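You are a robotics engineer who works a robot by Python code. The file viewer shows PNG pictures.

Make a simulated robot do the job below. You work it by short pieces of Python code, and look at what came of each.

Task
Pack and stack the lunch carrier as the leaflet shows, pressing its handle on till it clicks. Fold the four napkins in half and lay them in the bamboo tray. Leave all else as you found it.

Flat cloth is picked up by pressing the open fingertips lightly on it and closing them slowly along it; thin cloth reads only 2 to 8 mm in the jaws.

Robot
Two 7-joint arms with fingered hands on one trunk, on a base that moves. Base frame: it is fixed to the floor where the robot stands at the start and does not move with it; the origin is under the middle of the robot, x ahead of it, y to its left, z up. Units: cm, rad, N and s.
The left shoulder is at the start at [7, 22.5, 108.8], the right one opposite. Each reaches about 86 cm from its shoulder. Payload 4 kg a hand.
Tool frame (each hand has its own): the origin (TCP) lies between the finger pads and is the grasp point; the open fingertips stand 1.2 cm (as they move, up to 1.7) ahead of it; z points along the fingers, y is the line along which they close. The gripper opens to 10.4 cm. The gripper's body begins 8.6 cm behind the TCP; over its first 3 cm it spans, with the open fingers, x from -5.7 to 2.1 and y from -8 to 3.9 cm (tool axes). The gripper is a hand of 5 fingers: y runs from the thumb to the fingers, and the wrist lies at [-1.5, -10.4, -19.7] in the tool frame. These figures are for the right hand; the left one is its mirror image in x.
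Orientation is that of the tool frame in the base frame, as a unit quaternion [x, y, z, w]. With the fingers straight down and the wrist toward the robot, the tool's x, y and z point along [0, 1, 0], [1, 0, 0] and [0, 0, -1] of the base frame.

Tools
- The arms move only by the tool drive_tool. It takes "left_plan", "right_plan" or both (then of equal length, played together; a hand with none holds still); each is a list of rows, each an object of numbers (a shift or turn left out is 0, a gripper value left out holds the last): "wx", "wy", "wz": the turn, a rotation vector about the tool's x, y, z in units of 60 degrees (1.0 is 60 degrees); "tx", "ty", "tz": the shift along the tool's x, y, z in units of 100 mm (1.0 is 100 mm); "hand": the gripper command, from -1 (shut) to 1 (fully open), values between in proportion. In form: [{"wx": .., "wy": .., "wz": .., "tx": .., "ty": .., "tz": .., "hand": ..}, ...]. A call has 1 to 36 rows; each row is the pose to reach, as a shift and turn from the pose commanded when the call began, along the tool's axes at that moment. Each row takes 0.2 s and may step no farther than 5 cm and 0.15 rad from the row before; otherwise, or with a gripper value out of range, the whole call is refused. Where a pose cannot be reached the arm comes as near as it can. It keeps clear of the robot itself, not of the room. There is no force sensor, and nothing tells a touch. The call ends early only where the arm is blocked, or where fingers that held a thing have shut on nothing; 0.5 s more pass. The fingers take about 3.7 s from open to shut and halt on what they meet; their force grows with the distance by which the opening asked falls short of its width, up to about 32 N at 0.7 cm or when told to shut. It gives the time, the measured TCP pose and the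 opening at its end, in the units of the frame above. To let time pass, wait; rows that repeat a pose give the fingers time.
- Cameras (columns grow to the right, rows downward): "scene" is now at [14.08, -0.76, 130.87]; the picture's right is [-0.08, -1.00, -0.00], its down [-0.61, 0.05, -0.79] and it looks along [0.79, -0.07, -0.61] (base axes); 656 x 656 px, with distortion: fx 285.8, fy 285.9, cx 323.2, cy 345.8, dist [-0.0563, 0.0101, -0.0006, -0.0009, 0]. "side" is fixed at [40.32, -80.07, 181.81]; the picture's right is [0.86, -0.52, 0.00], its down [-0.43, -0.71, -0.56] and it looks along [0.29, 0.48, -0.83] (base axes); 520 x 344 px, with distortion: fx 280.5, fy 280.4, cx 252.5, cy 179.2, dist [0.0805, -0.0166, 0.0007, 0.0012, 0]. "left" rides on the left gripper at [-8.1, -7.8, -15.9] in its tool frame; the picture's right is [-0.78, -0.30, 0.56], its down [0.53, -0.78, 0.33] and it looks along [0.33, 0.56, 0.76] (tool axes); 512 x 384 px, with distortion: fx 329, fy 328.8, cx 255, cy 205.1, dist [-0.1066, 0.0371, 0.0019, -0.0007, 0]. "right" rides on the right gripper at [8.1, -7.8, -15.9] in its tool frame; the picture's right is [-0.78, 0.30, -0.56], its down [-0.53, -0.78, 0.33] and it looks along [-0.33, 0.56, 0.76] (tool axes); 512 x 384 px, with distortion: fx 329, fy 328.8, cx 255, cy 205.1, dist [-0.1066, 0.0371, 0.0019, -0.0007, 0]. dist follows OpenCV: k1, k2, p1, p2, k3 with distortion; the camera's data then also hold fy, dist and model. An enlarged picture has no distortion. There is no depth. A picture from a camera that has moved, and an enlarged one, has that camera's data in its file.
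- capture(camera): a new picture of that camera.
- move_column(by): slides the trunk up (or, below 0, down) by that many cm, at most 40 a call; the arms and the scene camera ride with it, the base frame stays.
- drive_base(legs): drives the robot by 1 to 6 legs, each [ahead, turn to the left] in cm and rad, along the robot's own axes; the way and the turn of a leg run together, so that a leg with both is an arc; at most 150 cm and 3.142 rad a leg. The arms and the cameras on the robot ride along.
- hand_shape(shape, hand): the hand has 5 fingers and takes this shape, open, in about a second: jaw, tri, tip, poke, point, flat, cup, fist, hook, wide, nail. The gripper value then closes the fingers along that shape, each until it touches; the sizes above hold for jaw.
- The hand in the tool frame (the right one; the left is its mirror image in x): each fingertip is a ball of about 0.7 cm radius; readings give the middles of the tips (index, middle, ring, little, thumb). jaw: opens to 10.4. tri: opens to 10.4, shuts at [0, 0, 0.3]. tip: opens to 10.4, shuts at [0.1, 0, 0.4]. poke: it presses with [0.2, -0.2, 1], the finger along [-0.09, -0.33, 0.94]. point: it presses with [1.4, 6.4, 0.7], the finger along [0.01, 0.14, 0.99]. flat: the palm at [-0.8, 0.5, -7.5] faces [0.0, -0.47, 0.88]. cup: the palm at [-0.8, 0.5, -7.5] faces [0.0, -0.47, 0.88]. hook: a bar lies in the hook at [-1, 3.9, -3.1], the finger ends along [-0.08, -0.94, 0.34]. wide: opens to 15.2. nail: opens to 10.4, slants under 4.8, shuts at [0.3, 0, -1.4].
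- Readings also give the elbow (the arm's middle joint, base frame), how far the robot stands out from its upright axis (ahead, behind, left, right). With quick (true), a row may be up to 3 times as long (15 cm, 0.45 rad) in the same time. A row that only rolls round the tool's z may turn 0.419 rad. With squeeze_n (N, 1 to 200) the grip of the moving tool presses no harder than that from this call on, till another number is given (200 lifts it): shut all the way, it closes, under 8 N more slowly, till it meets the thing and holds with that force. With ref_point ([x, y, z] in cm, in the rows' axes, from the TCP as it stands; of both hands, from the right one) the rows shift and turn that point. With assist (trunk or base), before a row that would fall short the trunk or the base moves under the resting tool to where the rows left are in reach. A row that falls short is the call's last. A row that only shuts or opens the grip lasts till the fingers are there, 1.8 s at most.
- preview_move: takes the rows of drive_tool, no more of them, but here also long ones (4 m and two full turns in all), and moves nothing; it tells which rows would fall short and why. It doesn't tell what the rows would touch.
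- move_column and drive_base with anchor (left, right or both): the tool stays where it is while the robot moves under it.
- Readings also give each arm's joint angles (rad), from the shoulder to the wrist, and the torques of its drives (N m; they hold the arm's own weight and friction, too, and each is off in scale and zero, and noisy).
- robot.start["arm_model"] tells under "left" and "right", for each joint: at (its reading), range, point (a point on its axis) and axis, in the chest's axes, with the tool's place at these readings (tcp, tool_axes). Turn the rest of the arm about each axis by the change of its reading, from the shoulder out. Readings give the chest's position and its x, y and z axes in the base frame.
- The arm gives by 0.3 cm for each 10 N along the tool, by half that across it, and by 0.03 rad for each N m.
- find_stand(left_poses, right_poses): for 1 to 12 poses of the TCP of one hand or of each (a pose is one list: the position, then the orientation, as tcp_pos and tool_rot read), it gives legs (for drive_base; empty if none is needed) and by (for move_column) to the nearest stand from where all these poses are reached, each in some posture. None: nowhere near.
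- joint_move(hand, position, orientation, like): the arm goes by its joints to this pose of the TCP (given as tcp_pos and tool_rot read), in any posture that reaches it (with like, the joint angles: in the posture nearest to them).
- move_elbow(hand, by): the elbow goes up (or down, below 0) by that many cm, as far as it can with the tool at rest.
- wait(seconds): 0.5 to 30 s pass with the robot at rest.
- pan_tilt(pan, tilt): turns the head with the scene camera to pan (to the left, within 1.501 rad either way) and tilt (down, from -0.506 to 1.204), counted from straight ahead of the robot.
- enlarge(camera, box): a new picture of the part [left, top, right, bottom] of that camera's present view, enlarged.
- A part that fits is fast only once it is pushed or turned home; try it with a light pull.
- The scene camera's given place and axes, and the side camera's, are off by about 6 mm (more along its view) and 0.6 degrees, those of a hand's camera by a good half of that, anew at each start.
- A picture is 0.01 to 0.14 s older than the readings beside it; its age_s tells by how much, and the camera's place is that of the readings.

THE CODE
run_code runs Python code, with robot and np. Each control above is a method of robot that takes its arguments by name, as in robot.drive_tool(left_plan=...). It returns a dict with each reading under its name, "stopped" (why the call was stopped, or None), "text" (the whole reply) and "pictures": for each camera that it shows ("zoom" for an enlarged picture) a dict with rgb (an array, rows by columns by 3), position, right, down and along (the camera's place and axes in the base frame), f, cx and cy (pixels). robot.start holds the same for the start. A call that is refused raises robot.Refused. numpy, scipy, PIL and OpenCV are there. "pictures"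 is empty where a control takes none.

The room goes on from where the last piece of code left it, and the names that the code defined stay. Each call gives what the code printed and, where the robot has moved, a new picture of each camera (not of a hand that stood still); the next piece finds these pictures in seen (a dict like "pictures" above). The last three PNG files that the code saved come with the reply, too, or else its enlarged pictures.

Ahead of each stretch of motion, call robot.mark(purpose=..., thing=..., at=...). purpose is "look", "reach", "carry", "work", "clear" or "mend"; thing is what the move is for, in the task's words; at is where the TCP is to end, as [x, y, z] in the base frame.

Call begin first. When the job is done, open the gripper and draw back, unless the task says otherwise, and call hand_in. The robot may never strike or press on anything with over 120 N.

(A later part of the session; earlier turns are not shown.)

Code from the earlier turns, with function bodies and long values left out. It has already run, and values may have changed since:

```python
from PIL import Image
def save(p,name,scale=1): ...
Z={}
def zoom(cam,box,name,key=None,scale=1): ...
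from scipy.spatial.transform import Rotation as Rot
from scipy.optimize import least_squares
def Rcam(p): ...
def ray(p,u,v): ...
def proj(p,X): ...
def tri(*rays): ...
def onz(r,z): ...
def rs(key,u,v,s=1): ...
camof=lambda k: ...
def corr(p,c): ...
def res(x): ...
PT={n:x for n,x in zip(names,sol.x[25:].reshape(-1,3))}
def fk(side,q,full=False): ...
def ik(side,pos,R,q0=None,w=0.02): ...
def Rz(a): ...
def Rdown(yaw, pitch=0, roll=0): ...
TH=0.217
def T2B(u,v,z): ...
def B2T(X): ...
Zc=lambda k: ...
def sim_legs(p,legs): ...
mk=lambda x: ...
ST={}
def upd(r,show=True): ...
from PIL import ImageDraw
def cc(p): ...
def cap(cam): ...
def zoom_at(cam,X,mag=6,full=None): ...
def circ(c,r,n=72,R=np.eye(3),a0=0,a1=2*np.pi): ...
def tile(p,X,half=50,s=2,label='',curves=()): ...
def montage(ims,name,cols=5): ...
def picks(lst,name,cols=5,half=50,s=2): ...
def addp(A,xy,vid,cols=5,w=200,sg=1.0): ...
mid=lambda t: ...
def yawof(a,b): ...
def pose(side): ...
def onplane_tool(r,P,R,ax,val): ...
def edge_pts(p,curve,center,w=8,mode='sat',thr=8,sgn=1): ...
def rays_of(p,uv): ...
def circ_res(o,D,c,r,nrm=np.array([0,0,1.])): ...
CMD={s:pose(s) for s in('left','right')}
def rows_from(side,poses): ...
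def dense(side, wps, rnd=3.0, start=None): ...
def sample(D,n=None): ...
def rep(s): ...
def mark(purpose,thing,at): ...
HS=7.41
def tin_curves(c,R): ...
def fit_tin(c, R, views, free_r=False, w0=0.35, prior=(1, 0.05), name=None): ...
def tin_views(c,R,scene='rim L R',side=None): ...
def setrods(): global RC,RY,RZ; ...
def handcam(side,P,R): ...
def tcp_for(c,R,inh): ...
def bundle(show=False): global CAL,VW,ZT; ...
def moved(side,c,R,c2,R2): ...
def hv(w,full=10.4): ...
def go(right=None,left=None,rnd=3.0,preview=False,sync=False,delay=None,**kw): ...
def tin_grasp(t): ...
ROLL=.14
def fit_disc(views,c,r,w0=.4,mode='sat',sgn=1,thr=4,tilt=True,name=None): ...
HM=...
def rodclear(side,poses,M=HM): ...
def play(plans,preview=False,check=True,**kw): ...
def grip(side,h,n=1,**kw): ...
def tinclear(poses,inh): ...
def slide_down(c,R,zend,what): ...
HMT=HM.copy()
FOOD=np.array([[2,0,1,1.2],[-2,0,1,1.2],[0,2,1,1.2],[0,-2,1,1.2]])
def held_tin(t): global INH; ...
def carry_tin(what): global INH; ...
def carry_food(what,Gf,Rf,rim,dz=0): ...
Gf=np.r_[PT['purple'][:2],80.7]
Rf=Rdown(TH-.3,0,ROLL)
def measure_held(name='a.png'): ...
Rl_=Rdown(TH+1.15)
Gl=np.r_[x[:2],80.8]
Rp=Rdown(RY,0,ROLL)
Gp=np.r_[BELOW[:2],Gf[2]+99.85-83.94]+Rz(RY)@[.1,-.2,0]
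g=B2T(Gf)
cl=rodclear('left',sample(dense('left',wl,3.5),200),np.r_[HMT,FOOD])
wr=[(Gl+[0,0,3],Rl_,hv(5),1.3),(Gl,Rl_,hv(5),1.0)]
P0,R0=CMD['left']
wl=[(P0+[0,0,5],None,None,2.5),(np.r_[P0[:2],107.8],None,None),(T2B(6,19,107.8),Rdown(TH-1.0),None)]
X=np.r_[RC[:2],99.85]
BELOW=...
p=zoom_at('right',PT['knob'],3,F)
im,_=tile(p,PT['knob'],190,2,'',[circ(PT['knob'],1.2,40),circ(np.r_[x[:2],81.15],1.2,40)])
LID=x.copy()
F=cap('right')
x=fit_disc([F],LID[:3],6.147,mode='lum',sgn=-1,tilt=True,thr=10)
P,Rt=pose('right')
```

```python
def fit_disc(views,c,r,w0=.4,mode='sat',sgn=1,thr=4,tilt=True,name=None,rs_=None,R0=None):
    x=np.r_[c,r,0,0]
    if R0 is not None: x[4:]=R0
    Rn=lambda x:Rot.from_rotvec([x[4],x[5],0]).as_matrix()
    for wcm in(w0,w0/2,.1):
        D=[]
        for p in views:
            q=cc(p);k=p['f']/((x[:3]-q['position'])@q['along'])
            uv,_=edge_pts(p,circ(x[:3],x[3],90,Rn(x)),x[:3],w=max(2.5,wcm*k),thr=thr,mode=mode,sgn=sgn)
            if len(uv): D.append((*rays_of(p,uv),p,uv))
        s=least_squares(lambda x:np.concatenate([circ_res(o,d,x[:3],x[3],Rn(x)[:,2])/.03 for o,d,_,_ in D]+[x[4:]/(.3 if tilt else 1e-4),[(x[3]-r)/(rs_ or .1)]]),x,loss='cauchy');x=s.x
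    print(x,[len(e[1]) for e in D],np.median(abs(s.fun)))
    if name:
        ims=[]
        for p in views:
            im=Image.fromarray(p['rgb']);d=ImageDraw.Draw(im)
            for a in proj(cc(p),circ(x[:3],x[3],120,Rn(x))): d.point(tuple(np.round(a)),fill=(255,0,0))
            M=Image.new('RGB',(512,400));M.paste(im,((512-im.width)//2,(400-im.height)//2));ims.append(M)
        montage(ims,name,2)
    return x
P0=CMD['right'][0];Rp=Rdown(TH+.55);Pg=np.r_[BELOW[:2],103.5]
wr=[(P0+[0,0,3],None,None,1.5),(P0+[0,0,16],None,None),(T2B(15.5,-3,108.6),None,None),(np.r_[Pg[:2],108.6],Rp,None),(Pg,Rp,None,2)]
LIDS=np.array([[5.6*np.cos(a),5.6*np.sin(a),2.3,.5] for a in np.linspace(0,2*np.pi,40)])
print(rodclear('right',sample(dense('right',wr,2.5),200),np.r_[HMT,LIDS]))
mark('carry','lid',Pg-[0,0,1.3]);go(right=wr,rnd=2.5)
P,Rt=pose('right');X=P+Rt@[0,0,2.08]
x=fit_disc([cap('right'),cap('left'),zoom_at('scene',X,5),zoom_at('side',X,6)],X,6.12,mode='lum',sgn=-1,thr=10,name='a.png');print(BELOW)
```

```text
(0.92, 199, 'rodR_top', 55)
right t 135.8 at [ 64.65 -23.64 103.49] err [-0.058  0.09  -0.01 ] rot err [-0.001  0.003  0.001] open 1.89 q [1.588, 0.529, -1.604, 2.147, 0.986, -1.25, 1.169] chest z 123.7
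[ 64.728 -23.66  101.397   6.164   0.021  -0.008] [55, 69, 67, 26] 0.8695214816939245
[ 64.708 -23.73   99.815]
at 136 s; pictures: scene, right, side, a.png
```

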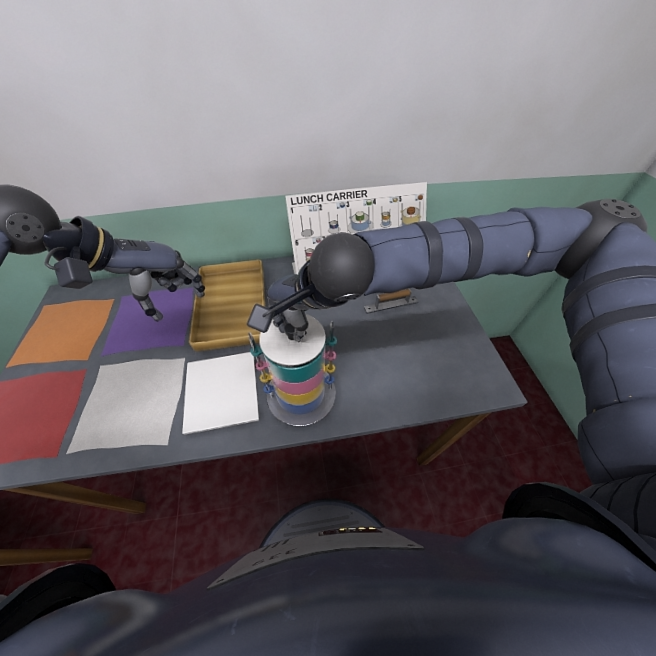

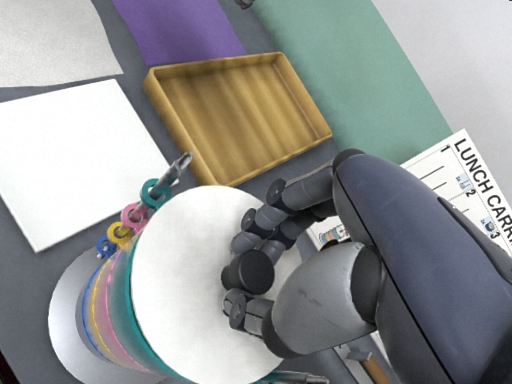

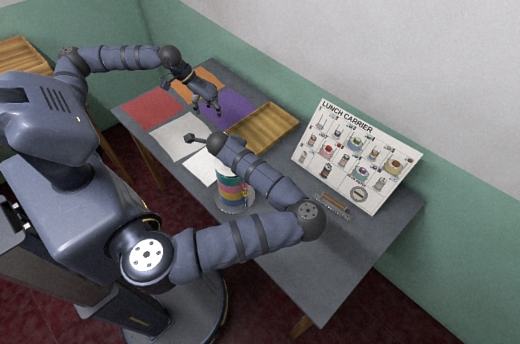

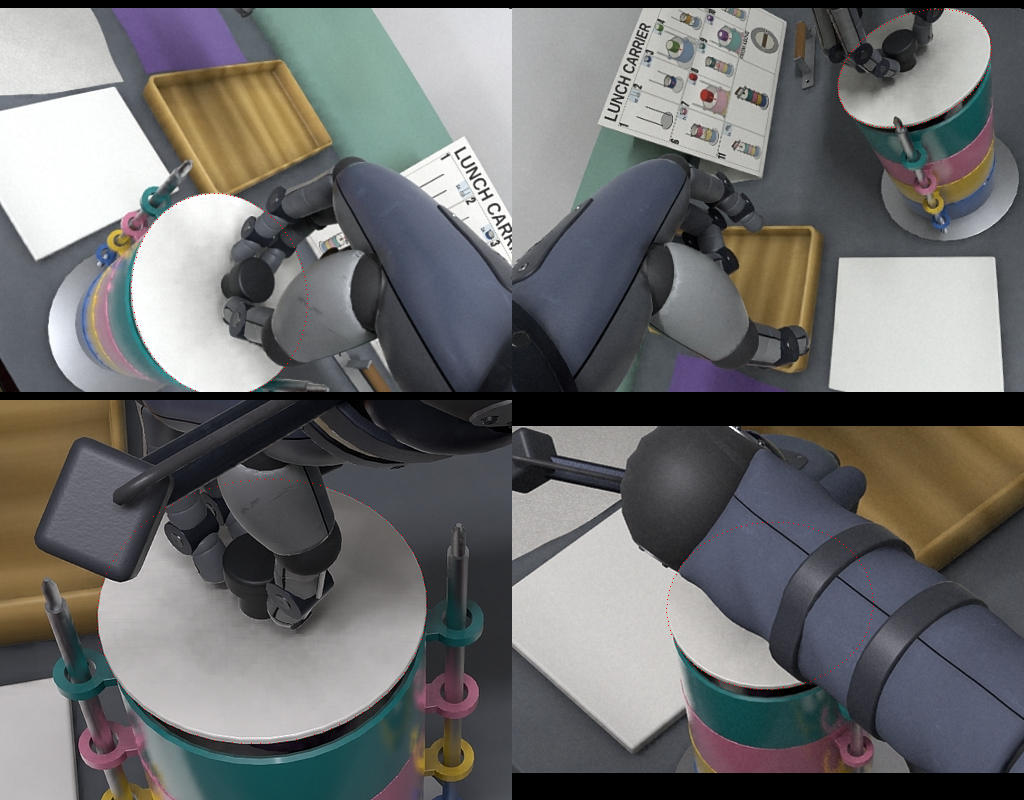

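```python
P0=CMD['right'][0];d=np.r_[BELOW[:2]-x[:2],0]
go(right=[(P0+d+[0,0,-.4],None,None,.6),(P0+d+[0,0,-1.32],None,None,.5)],rnd=.2)
X=np.r_[BELOW[:2],100.12]
x=fit_disc([cap('right'),cap('left'),zoom_at('scene',X,5),zoom_at('side',X,6)],X,6.12,mode='lum',sgn=-1,thr=10,name='a.png')
# handle
H=mid('hhole');print(H,yawof(PT['hholeL'],PT['hholeR']))
p=zoom_at('side',H+[0,0,2],6);Z['hs']=p;save(p,'b.png',2)
```

```text
right t 136.9 at [ 64.7  -23.76 102.17] err [ 0.012  0.04  -0.01 ] rot err [-0.003  0.003  0.001] open 1.89 q [1.56, 0.532, -1.621, 2.145, 0.948, -1.239, 1.175] chest z 123.7
[ 64.738 -23.788 100.095   6.149   0.032  -0.012] [54, 66, 64, 23] 0.7672060955546142
[ 96.519 -48.914  78.485] 0.3214768687146
at 137 s; pictures: scene, right, side, a.png, b.png
```

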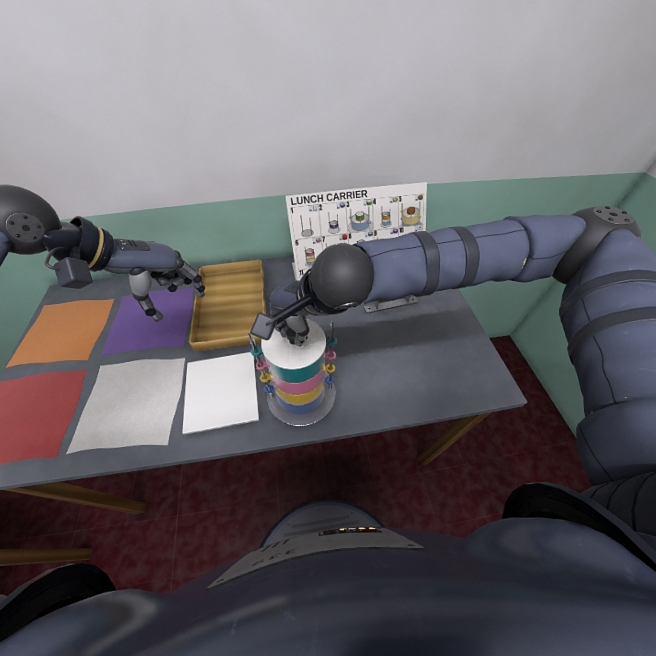

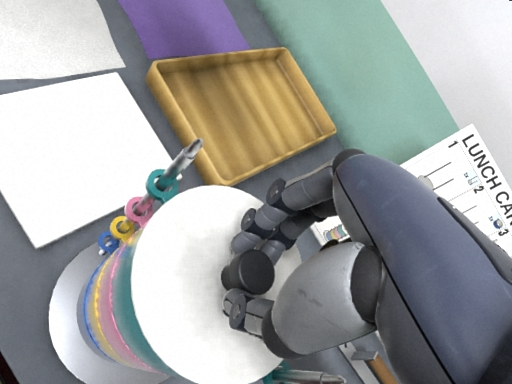

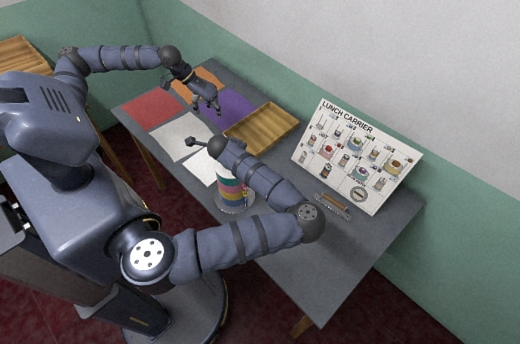

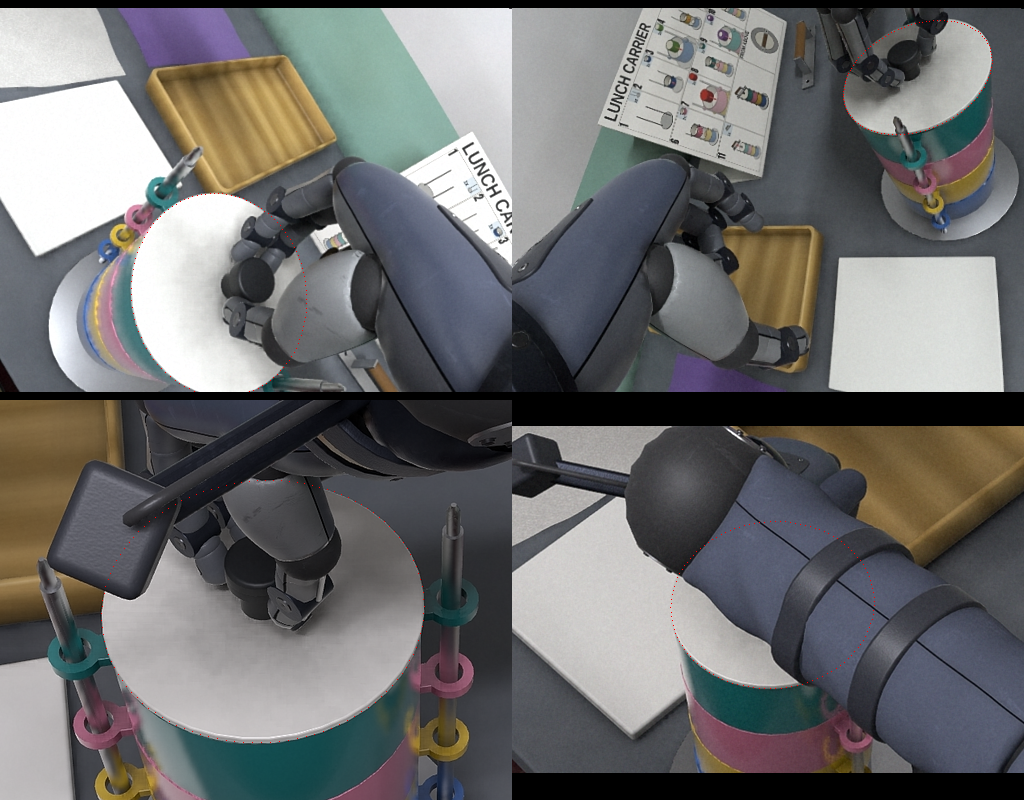

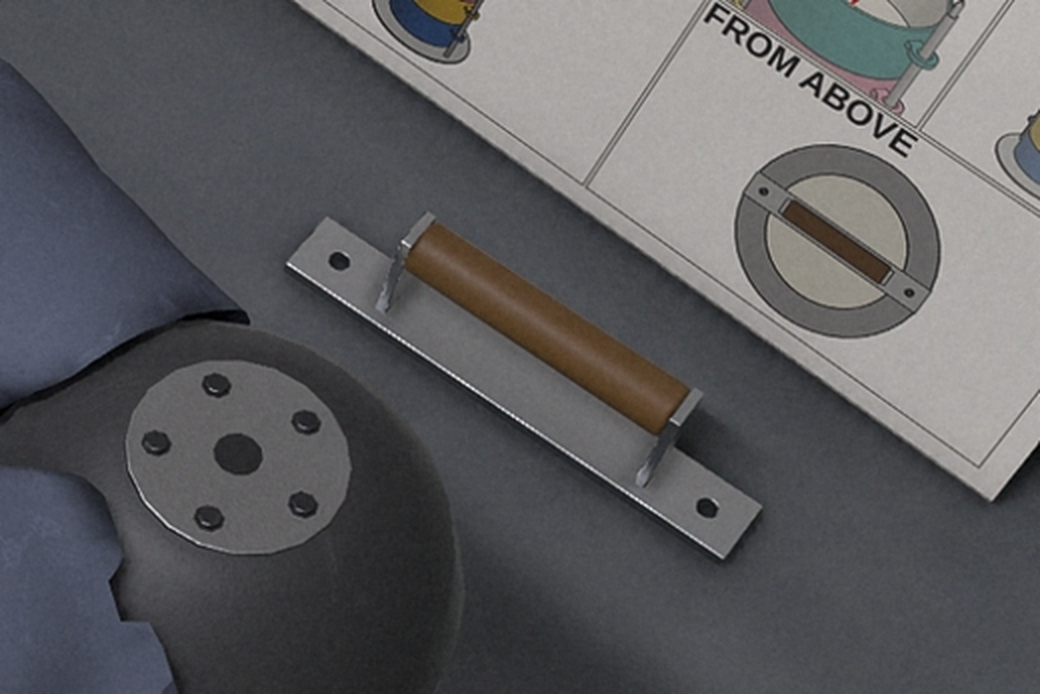

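```python
HY=yawof(PT['hholeL'],PT['hholeR']);Rh=Rdown(HY)
mark('clear','lid',CMD['right'][0]+[0,0,6])
grip('right',hv(4.4))
P0=CMD['right'][0]
wr=[(np.r_[P0[:2],108.3],None,None,3),(T2B(12,-13,108),Rdown(TH+.3),hv(5)),(np.r_[H[:2],93],Rh,hv(5)),(np.r_[H[:2],87],Rh,hv(5),2.5)]
print(rodclear('right',sample(dense('right',wr,3),200),HM))
mark('reach','handle',np.r_[H[:2],82])
go(right=wr,rnd=3)
X=np.r_[BELOW[:2],100.12]
x=fit_disc([cap('left'),zoom_at('scene',X,5),zoom_at('side',X,6)],X,6.12,mode='lum',sgn=-1,thr=10)
Rhh=Rz(HY)
def handle_curves(c,R,hb=3.4,rb=.95,hl=5):
    L=[circ(c+R@[0,s*HS,0],.31,24,R) for s in(1,-1)]
    for dx,dz in((rb,0),(-rb,0),(0,rb)): L.append(c+np.array([[dx,y,hb+dz] for y in np.linspace(-hl,hl,40)])@R.T)
    return L
ims=[]
for cam,mag in(('right',2),('side',6),('scene',6)):
    p=zoom_at(cam,H+[0,0,2],mag);Z['h'+cam]=p
    im=Image.fromarray(p['rgb']);d=ImageDraw.Draw(im)
    for cv in handle_curves(H,Rhh):
        for a in proj(cc(p),cv): d.point(tuple(np.round(a)),fill=(0,255,0))
    M=Image.new('RGB',(512,400));M.paste(im,((512-im.width)//2,(400-im.height)//2));ims.append(M)
montage(ims,'a.png',2)
```

```text
right t 138.6 at [ 64.7  -23.76 102.23] err [0.012 0.04  0.05 ] rot err [-0.001  0.003  0.001] open 4.4 q [1.562, 0.532, -1.62, 2.145, 0.949, -1.239, 1.175] chest z 123.7
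(2.33, 52, 'rodR_top', 12)
right t 142.4 at [ 96.49 -48.86  87.01] err [-0.029  0.054  0.01 ] rot err [ 0.006  0.001 -0.002] open 4.86 q [1.297, 0.703, -1.634, 1.051, 1.253, -0.646, 0.414] chest z 123.63
[ 64.761 -23.83  100.067   6.126  -0.005  -0.008] [88, 83, 68] 0.6075284733166431
at 142 s; pictures: scene, right, side, a.png
```

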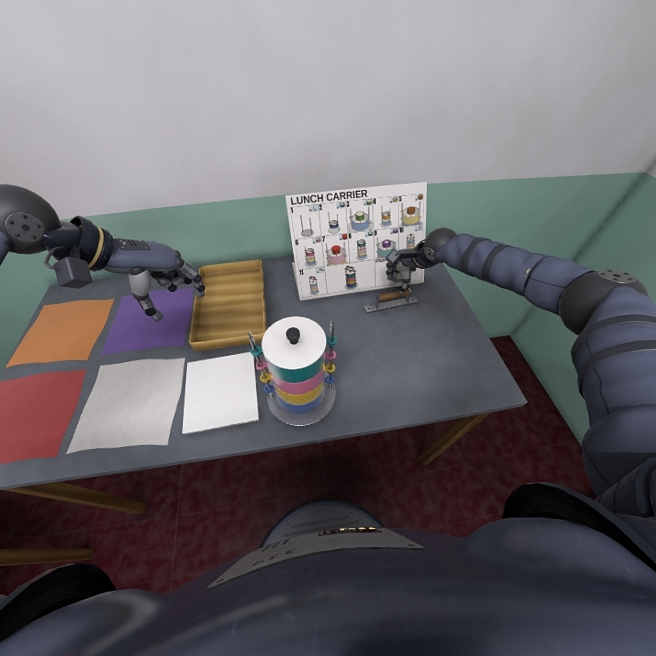

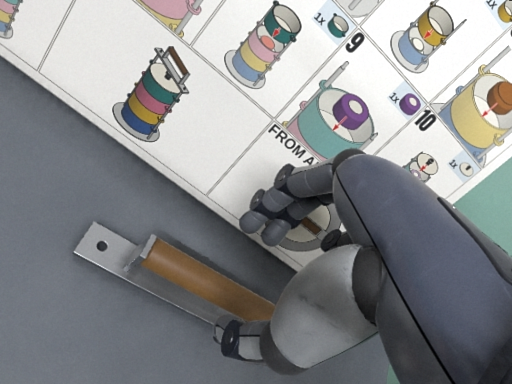

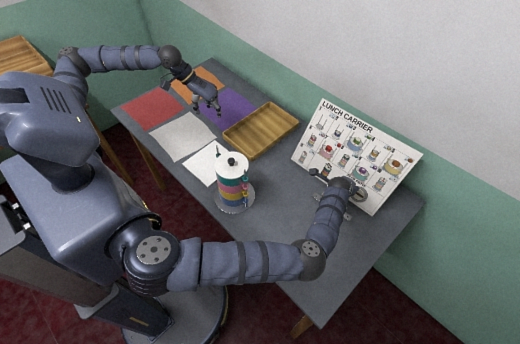

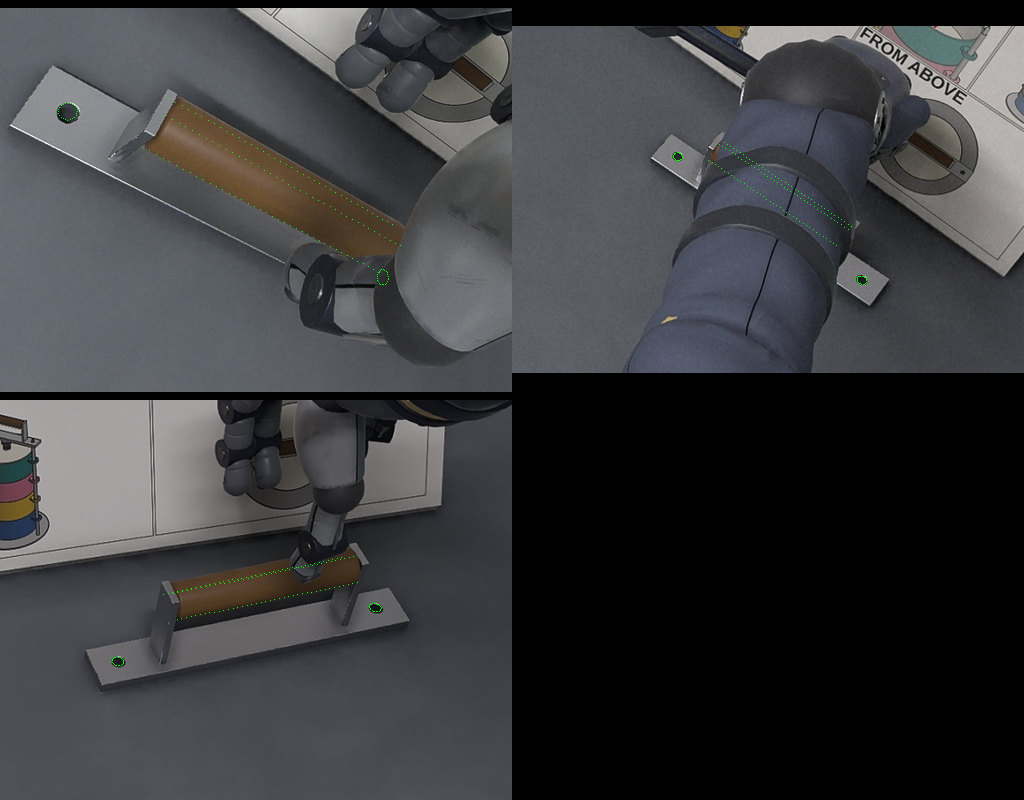

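```python
pr=zoom_at('right',H+Rhh@[0,6.3,1.8],4);ps=zoom_at('scene',H+[0,0,2],6)
Z['hr']=pr;Z['hsn']=ps
save(pr,'a.png',2)
im=Image.fromarray(ps['rgb']).crop((140,230,500,450)).resize((1080,660),Image.BICUBIC);im.save('b.png')
```

```text
at 142 s; pictures: a.png, b.png
```

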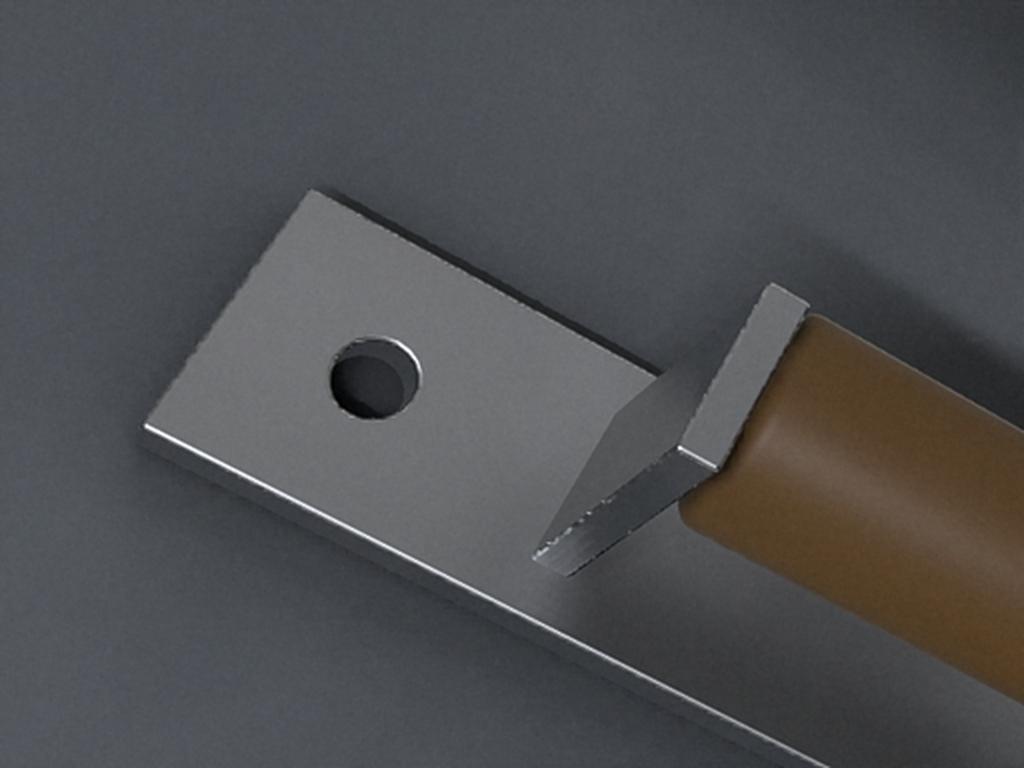

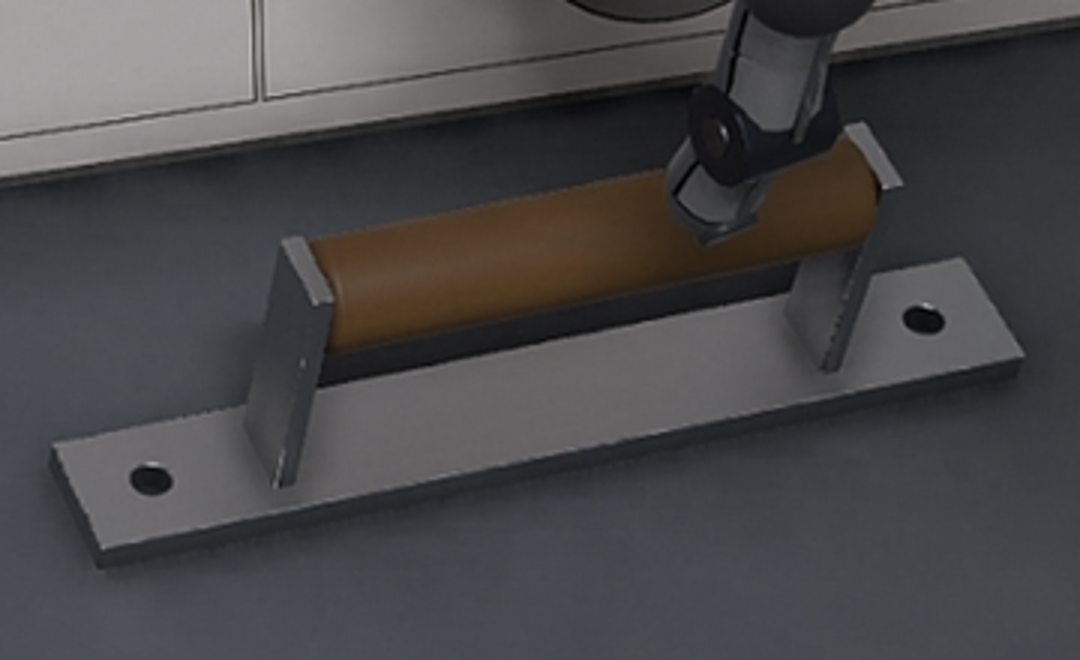

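```python
rr=lambda u,v:rs(cc(pr),u,v,2)
sr=lambda u,v:ray(cc(ps),(u+.5)/3-.5+140,(v+.5)/3-.5+230)
toH=lambda X:(X-H)@Rhh
for n,a,b in[('holeL',(376,378),(151,479)),('cornerLn',(145,427),(102,550)),('cornerLf',(313,189),(53,445)),('postL on',(679,447),(313,304)),('postL of',(773,283),(281,240)),('postL in',(718,470),(334,302)),('postL if',(810,303),(304,237)),('post base on',(531,558),(276,488))]:
    X,e=tri(rr(*a),sr(*b));print(n,toH(X),e,toH(onz(rr(*a),H[2])))
for n,b in[('holeR',(923,318)),('cornerRn',(1026,355)),('cornerRf',(961,257))]: print(n,toH(onz(sr(*b),H[2])))
# bar silhouettes: distance of rays from the axis
def bd(r,hb):
    o,d=r;o=toH(o);d=d@Rhh;n=np.cross(d,[0,1,0]);n/=np.linalg.norm(n);return (o-[0,0,hb])@n
for hb in(3.4,3.5,3.6): print(hb,[round(bd(r,hb),2) for r in(rr(1000,411),rr(1000,691),sr(500,203),sr(500,318))])
```

```text
holeL [-0.023  7.362 -0.038] [0.02, 0.02] [-0.046  7.351  0.   ]
cornerLn [-1.29   8.729 -0.14 ] [0.02, 0.02] [-1.336  8.713  0.   ]
cornerLf [ 1.257  8.73  -0.097] [0.01, 0.01] [1.215 8.72  0.   ]
postL on [-0.782  5.341  4.48 ] [0.02, 0.02] [0.716 4.685 0.   ]
postL of [0.768 5.327 4.502] [0.01, 0.01] [2.638 4.675 0.   ]
postL in [-0.791  4.973  4.444] [0.01, 0.01] [0.699 4.253 0.   ]
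postL if [0.747 4.958 4.514] [0.03, 0.03] [2.649 4.256 0.   ]
post base on [-0.849  5.358  0.023] [0.0, 0.0] [-0.842  5.354  0.   ]
holeR [-0.045 -7.413  0.   ]
cornerRn [-1.38 -8.79  0.  ]
cornerRf [ 1.186 -8.752  0.   ]
3.4 [np.float64(1.14), np.float64(-0.93), np.float64(1.2), np.float64(-0.73)]
3.5 [np.float64(1.1), np.float64(-0.96), np.float64(1.13), np.float64(-0.8)]
3.6 [np.float64(1.06), np.float64(-0.99), np.float64(1.06), np.float64(-0.86)]
at 142 s; pictures: none, as the robot has not moved
```

```python
Gh=np.r_[H[:2],82.45]+Rhh@[-.03,-.02,0]
mark('reach','handle',Gh)
go(right=[(Gh,Rh,hv(4),1.8)])
grip('right',-1,n=5,squeeze_n=28);print(ST['right_fingertips'])
HP={'holeL':[0,HS,0],'holeR':[0,-HS,0],'cLn':[-1.28,8.74,0],'cLf':[1.28,8.74,0],'cRn':[-1.28,-8.74,0],'cRf':[1.28,-8.74,0],
'pLon':[-.78,5.34,4.48],'pLof':[.78,5.34,4.48],'pLin':[-.78,4.96,4.48],'pRon':[-.78,-5.34,4.48],'pRin':[-.78,-4.96,4.48],'pRof':[.78,-5.34,4.48],'bLon':[-.8,5.35,0],'bRin':[-.8,-4.96,0]}
def hpicks(c,R,lst,name):
    for k,v in HP.items(): PT['h_'+k]=c+R@np.array(v)
    return picks([(cam,n if n.startswith('rod') else 'h_'+n) for cam,n in lst],name,cols=5,half=100,s=1)
A1=hpicks(H,Rhh,[('right',n) for n in('holeL','cLn','cLf','pLon','pLof')]+[('scene',n) for n in('holeL','holeR','cLn','cRn','pLon')],'a.png')
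```

```text
right t 143.7 at [ 96.51 -48.87  82.48] err [0.014 0.072 0.03 ] rot err [ 0.005  0.004 -0.002] open 4.02 q [1.213, 0.644, -1.62, 0.939, 1.262, -0.567, 0.365] chest z 123.63
right t 146.6 at [ 96.54 -48.9   82.45] err [0.044 0.042 0.   ] rot err [ 0.003  0.    -0.002] open 0.97 q [1.213, 0.646, -1.62, 0.939, 1.26, -0.567, 0.367] chest z 123.63
[[1.02, 1.14, 0.44], [-0.5, 1.21, 0.44], [-2.48, -0.46, -6.55], [-3.77, -0.64, -6.92], [0.12, -1.53, 0.29]]
at 147 s; pictures: scene, right, side, a.png
```

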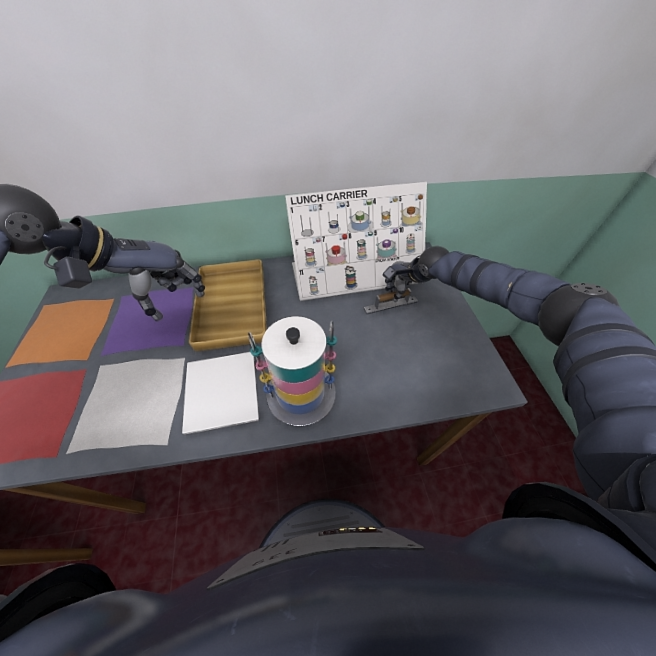

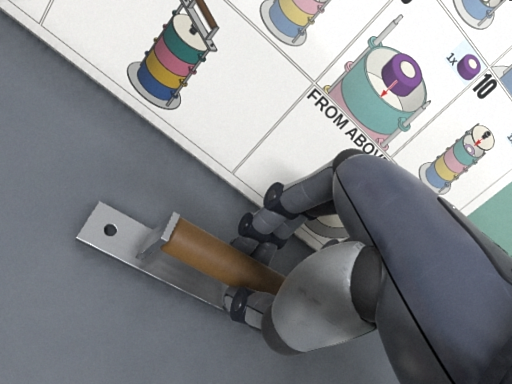

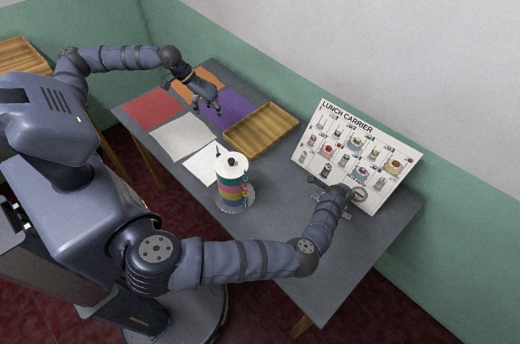

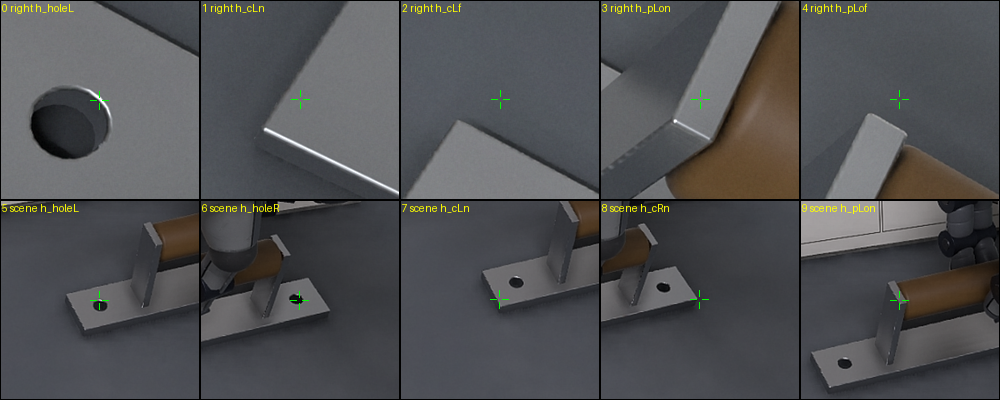

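```python
def hfit(A,xy,c,R,cols=5,w=200):
    O=[]
    for i,((n,p,(u0,v0,s)),a) in enumerate(zip(A,xy)):
        if a is None or not n.startswith('h_'): continue
        O.append((np.array(HP[n[2:]]),cc(p),np.array([(a[0]-(i%cols)*w+.5)/s-.5+u0,(a[1]-(i//cols)*w+.5)/s-.5+v0]),n))
    def f(x):
        Rr=Rot.from_rotvec(x[3:]).as_matrix()@R;out=[]
        for m,q,uv,n in O:
            X=c+x[:3]+Rr@m;k=q['f']/((X-q['position'])@q['along'])
            out+=list((proj(q,X)[0]-uv)/np.hypot(1.0,(.015 if 'hole' in n else .04)*k))
        return np.array(out)
    s=least_squares(f,np.zeros(6),loss='soft_l1');R2=Rot.from_rotvec(s.x[3:]).as_matrix()@R;c2=c+s.x[:3]
    print('handle',c2,'tilt',R2[:2,2],'yaw',round(float(np.arctan2(-R2[0,1],R2[1,1])),4),'res',s.fun.round(1))
    return c2,R2
c,R=hfit(A1,[(71,122),(264,129),(458,120),(675,121),(870,113),(100,304),(296,299),(499,306),(696,299),(900,302)],H,Rhh)
P,Rt=pose('right');INH=(Rt.T@(c-P),Rt.T@R);print(INH[0])
Pg,Rg=tcp_for([RC[0],RC[1],RZ+1.7],Rz(RY),INH);print(Pg)
P0=CMD['right'][0];d=Pg[:2]-P0[:2];d/=np.linalg.norm(d)
wr=[(P0+[0,0,3],None,None,1.5),(P0+np.r_[d*2,11],None,None),(np.r_[Pg[:2]-d*15,112.5],Rg,None),(np.r_[Pg[:2],112.5],Rg,None),(Pg,Rg,None,1.5)]
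HB=np.array([[y,0,4.2,1.3] for y in np.linspace(-8.5,8.5,18)])
print(rodclear('right',sample(dense('right',wr[:-1],2),200),HB))
mark('carry','handle',Pg);go(right=wr,rnd=2)
P,Rt=pose('right');c=P+Rt@INH[0];R=Rt@INH[1];print(ST['right_fingertips'])
A1=hpicks(c,R,[('right',n) for n in('holeL','cLn','cLf','pLon','pLof')]+[('scene',n) for n in('holeL','holeR','cLn','cRn','pLon')]+[('left',n) for n in('holeL','cLn','cLf','pLon','pLof')]+[('right','rodL_sh'),('left','rodL_sh'),('scene','rodL_sh'),('scene','rodR_sh'),('left','rodR_sh')],'a.png')
```

```text
handle [ 96.349 -48.815  78.516] tilt [ 0.007 -0.002] yaw 0.3553 res [-1.4 -0.3  0.3 -0.1  1.  -0.1  0.4 -0.2  0.6  0.3 -0.3  1.2  0.   0.1  1.7 -0.6  0.4 -0.6 -0.   1.4]
[ 0.13  -0.156  3.934]
[ 64.844 -23.791 110.068]
(2.18, 198, 'rodL_top', 1)
right t 150.7 at [ 64.81 -23.74 110.16] err [-0.034  0.051  0.092] rot err [-0.003 -0.004 -0.   ] open 0.86 q [1.756, 0.344, -1.536, 2.091, 1.127, -1.698, 1.735] chest z 123.55
[[1.11, 1.19, 0.38], [-0.42, 1.17, 0.43], [-2.48, -0.46, -6.55], [-3.77, -0.64, -6.92], [0.3, -1.68, 0.22]]
out of view left rodR_sh
at 151 s; pictures: scene, right, side, a.png
```

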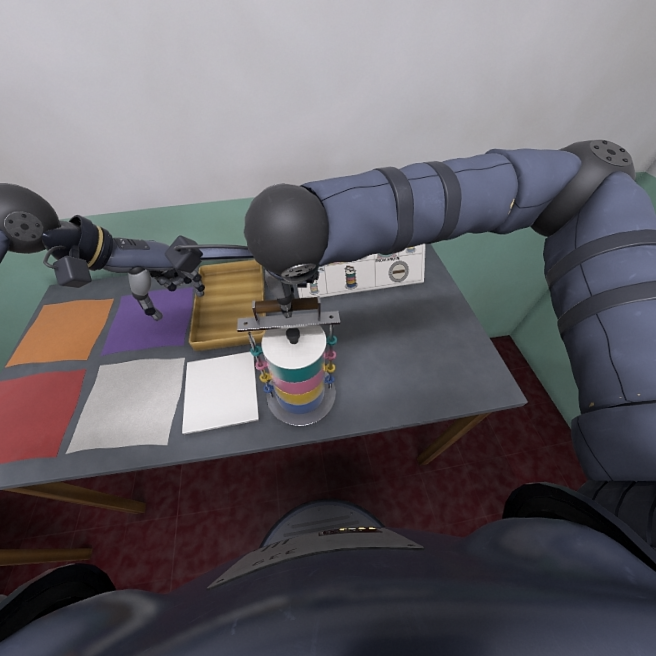

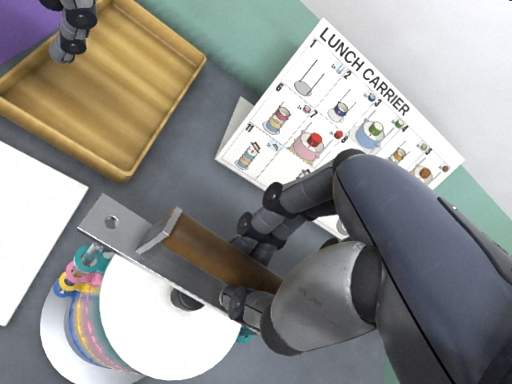

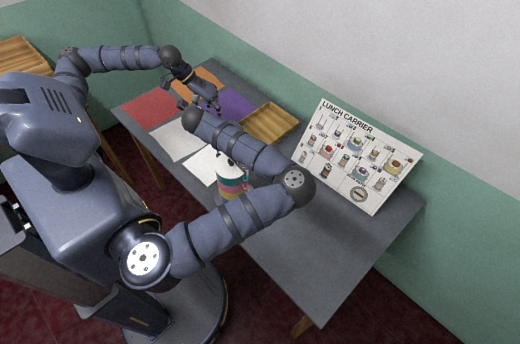

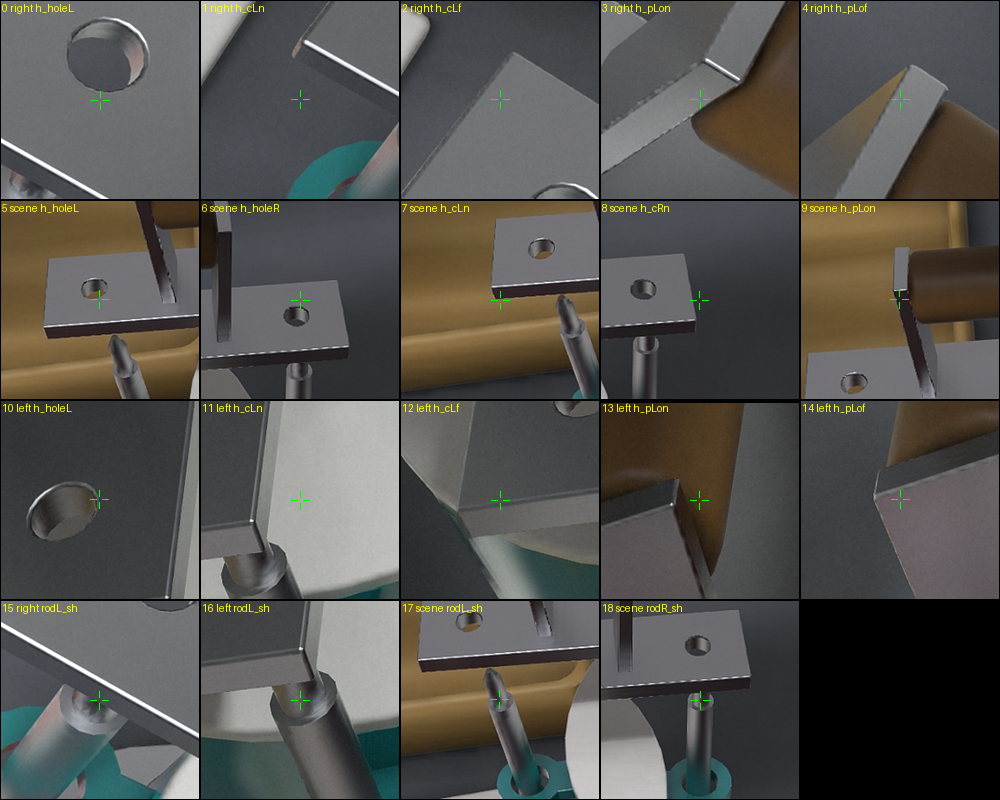

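```python
c,R=hfit(A1,[(108,54),(304,40),(513,52),(705,59),(910,65),(94,288),(296,315),(491,287),(695,320),(894,290),(62,511),(252,522),(457,512),(673,504),(875,498)],c,R)
def pk(A,i,a,cols=5,w=200):
    n,p,(u0,v0,s)=A[i];return ray(cc(p),(a[0]-(i%cols)*w+.5)/s-.5+u0,(a[1]-(i//cols)*w+.5)/s-.5+v0)
XL,e=tri(pk(A1,15,(93,703)),pk(A1,16,(303,701)),pk(A1,17,(499,700)));print(XL,e,PT['rodL_sh'])
XR=onz(pk(A1,18,(700,699)),XL[2]);print(XR,PT['rodR_sh'],np.linalg.norm(XL-XR))
print('holeL tri',tri(pk(A1,0,(108,54)),pk(A1,5,(94,288)),pk(A1,10,(62,511))),c+R@[0,HS,0],c+R@[0,-HS,0])
```

```text
handle [ 64.59  -23.482 106.25 ] tilt [-0.004 -0.017] yaw 0.1638 res [-0.7  1.4  0.3  0.9  1.2  0.7 -0.3  0.8  0.5  1.1 -1.6 -0.9  0.1  0.3 -0.4 -1.  -0.6 -0.7 -0.4  0.3 -0.4  0.1 -0.2 -1.1 -0.5 -1.7 -0.4  1.4 -0.3  0.9]
[ 63.019 -16.439 103.   ] [0.03, 0.01, 0.03] [ 63.074 -16.462 102.968]
[ 66.338 -30.914 103.   ] [ 66.311 -30.924 102.968] 14.850282685518398
holeL tri (array([ 63.406, -16.191, 106.318]), [0.04, 0.02, 0.02]) [ 63.381 -16.172 106.367] [ 65.799 -30.792 106.134]
at 151 s; pictures: none, as the robot has not moved
```

```python
RL=(XL+PT['rodL_sh'])/2;RR_=(XR+PT['rodR_sh'])/2;RCh=(RL+RR_)/2;RYh=yawof(RL,RR_);print(RCh,RYh)
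ct=np.r_[RCh[:2],105.3]
Pa,Ra=moved('right',c,R,ct,Rz(RYh))
mark('carry','handle',Pa)
go(right=[(Pa,Ra,None,.7)])
c,R=ct,Rz(RYh);print(ST['right_fingertips'])
LST=[('right',n) for n in('holeL','cLn','cLf','pLon','pLof')]+[('scene',n) for n in('holeL','holeR','cLn','cRn','pLon')]+[('left',n) for n in('holeL','cLn','cLf','pLon','pLof')]
A1=hpicks(c,R,LST,'a.png')
```

```text
[ 64.685 -23.685 102.984] 0.22279734583975339
right t 152.0 at [ 64.92 -23.88 109.18] err [-0.048  0.035  0.059] rot err [-0.002  0.003  0.   ] open 1.0 q [1.738, 0.361, -1.548, 2.096, 1.112, -1.66, 1.672] chest z 123.54
[[0.98, 1.21, 0.44], [-1.28, 1.05, 0.37], [-2.48, -0.46, -6.55], [-3.77, -0.64, -6.92], [0.2, -1.59, 0.25]]
at 152 s; pictures: scene, right, side, a.png
```

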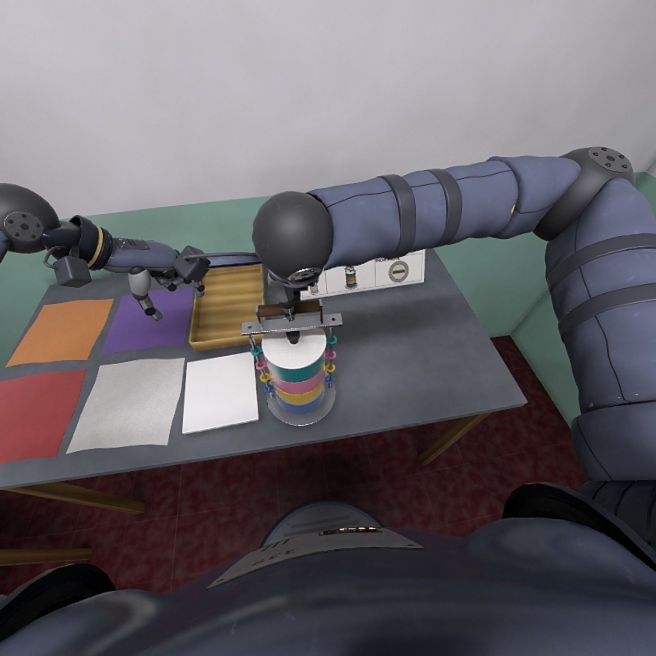

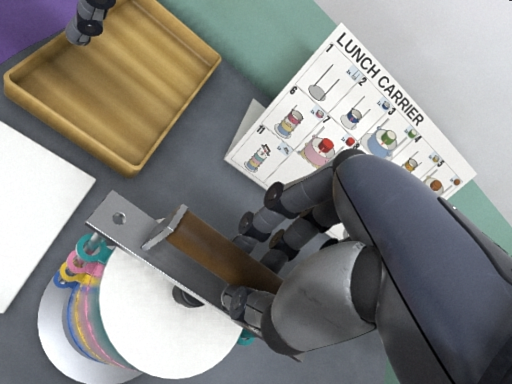

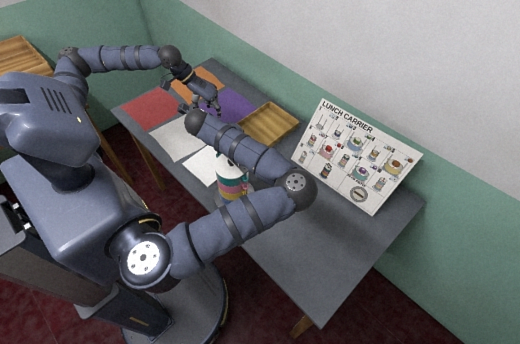

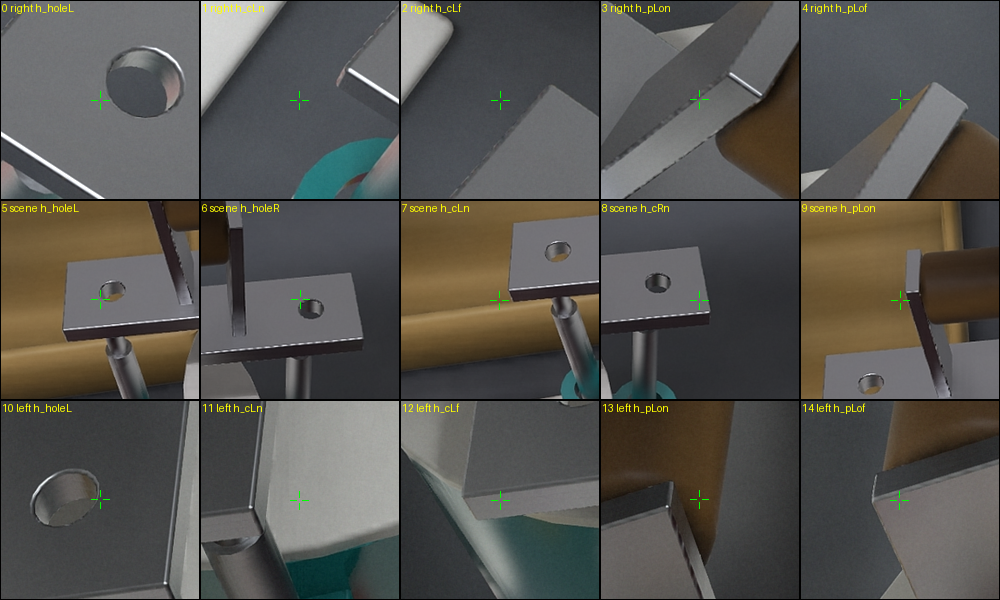

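```python
c,R=hfit(A1,[(145,81),(348,68),(551,85),(729,73),(933,82),(112,290),(311,308),(509,290),(709,312),(906,293),(65,498),(251,508),(463,497),(670,505),(873,500)],c,R)
Pa,Ra=moved('right',c,R,ct,Rz(RYh))
go(right=[(Pa,Ra,None,.6)])
c,R=ct,Rz(RYh);print(ST['right_fingertips'])
A1=hpicks(c,R,LST,'a.png')
```

```text
handle [ 64.742 -23.923 105.266] tilt [0.001 0.018] yaw 0.1599 res [-0.6  1.1  0.3  0.6  1.2  0.5 -0.3  0.9  0.3  1.2 -1.4 -0.3 -0.3  0.2 -0.6 -1.1 -0.4 -0.5 -0.3 -0.2 -0.5 -0.1 -0.  -0.8 -0.5 -1.4 -0.4  1.7  0.1  1.2]
right t 153.4 at [ 64.91 -23.71 109.26] err [-0.     0.022  0.105] rot err [ 0.001 -0.002 -0.005] open 0.97 q [1.73, 0.387, -1.541, 2.115, 1.091, -1.613, 1.627] chest z 123.54
[[0.85, 1.07, 0.31], [-0.81, 1.36, 0.54], [-2.48, -0.46, -6.55], [-3.77, -0.64, -6.92], [-0.43, -1.52, 0.21]]
at 153 s; pictures: scene, right, side, a.png
```

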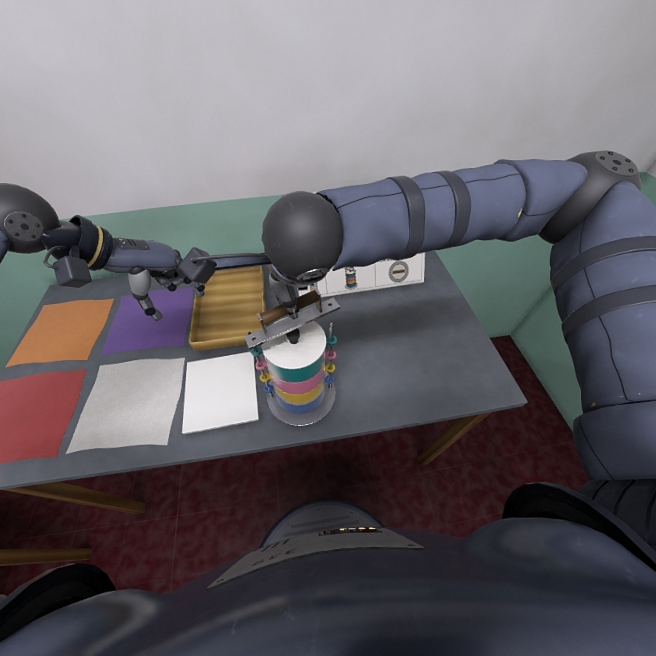

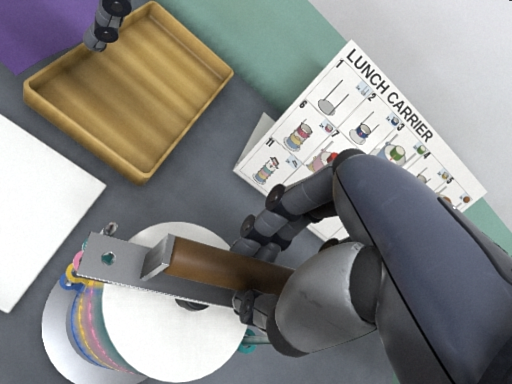

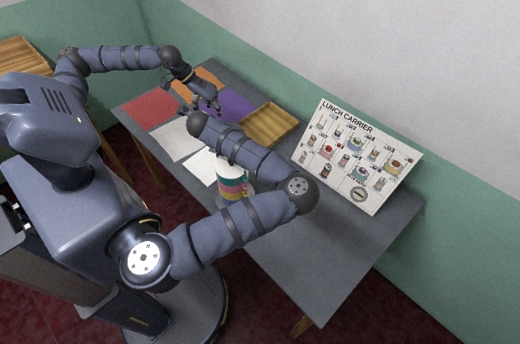

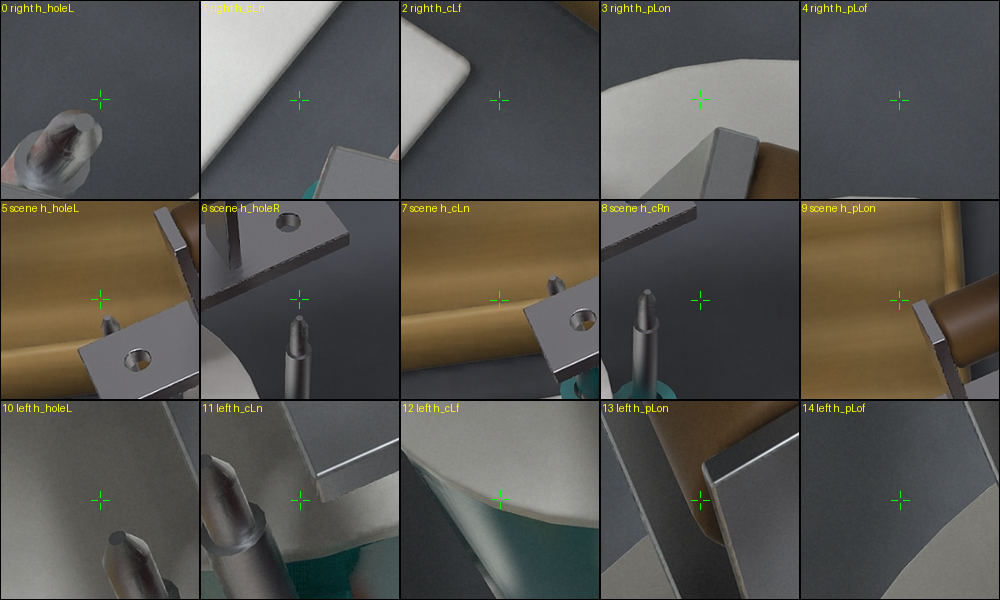

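```python
P0,R0=CMD['right']
mark('mend','handle',P0+[0,0,1.2])
play({'right':[(P0+[0,0,z],R0,hv(.8)) for z in(.4,.8,1.2,1.2,1.2,1.2,1.2,1.2)]},squeeze_n=10)
print(ST['right_fingertips'])
X=np.r_[RCh[:2],107]
ps=zoom_at('scene',X,5);save(ps,'a.png',1.5);Z['t1']=ps
pr=cap('right');save(pr,'b.png',2);Z['t2']=pr
```

```text
right t 155.1 at [ 64.89 -23.66 110.39] err [-0.02   0.072  0.035] rot err [ 0.002 -0.    -0.005] open 1.22 q [1.747, 0.386, -1.518, 2.108, 1.117, -1.625, 1.616] chest z 123.54
[[0.8, 1.11, 0.41], [-0.97, 1.12, 0.44], [-2.44, -0.43, -6.63], [-3.77, -0.64, -6.92], [0.01, -1.69, 0.31]]
at 155 s; pictures: scene, right, side, a.png, b.png
```

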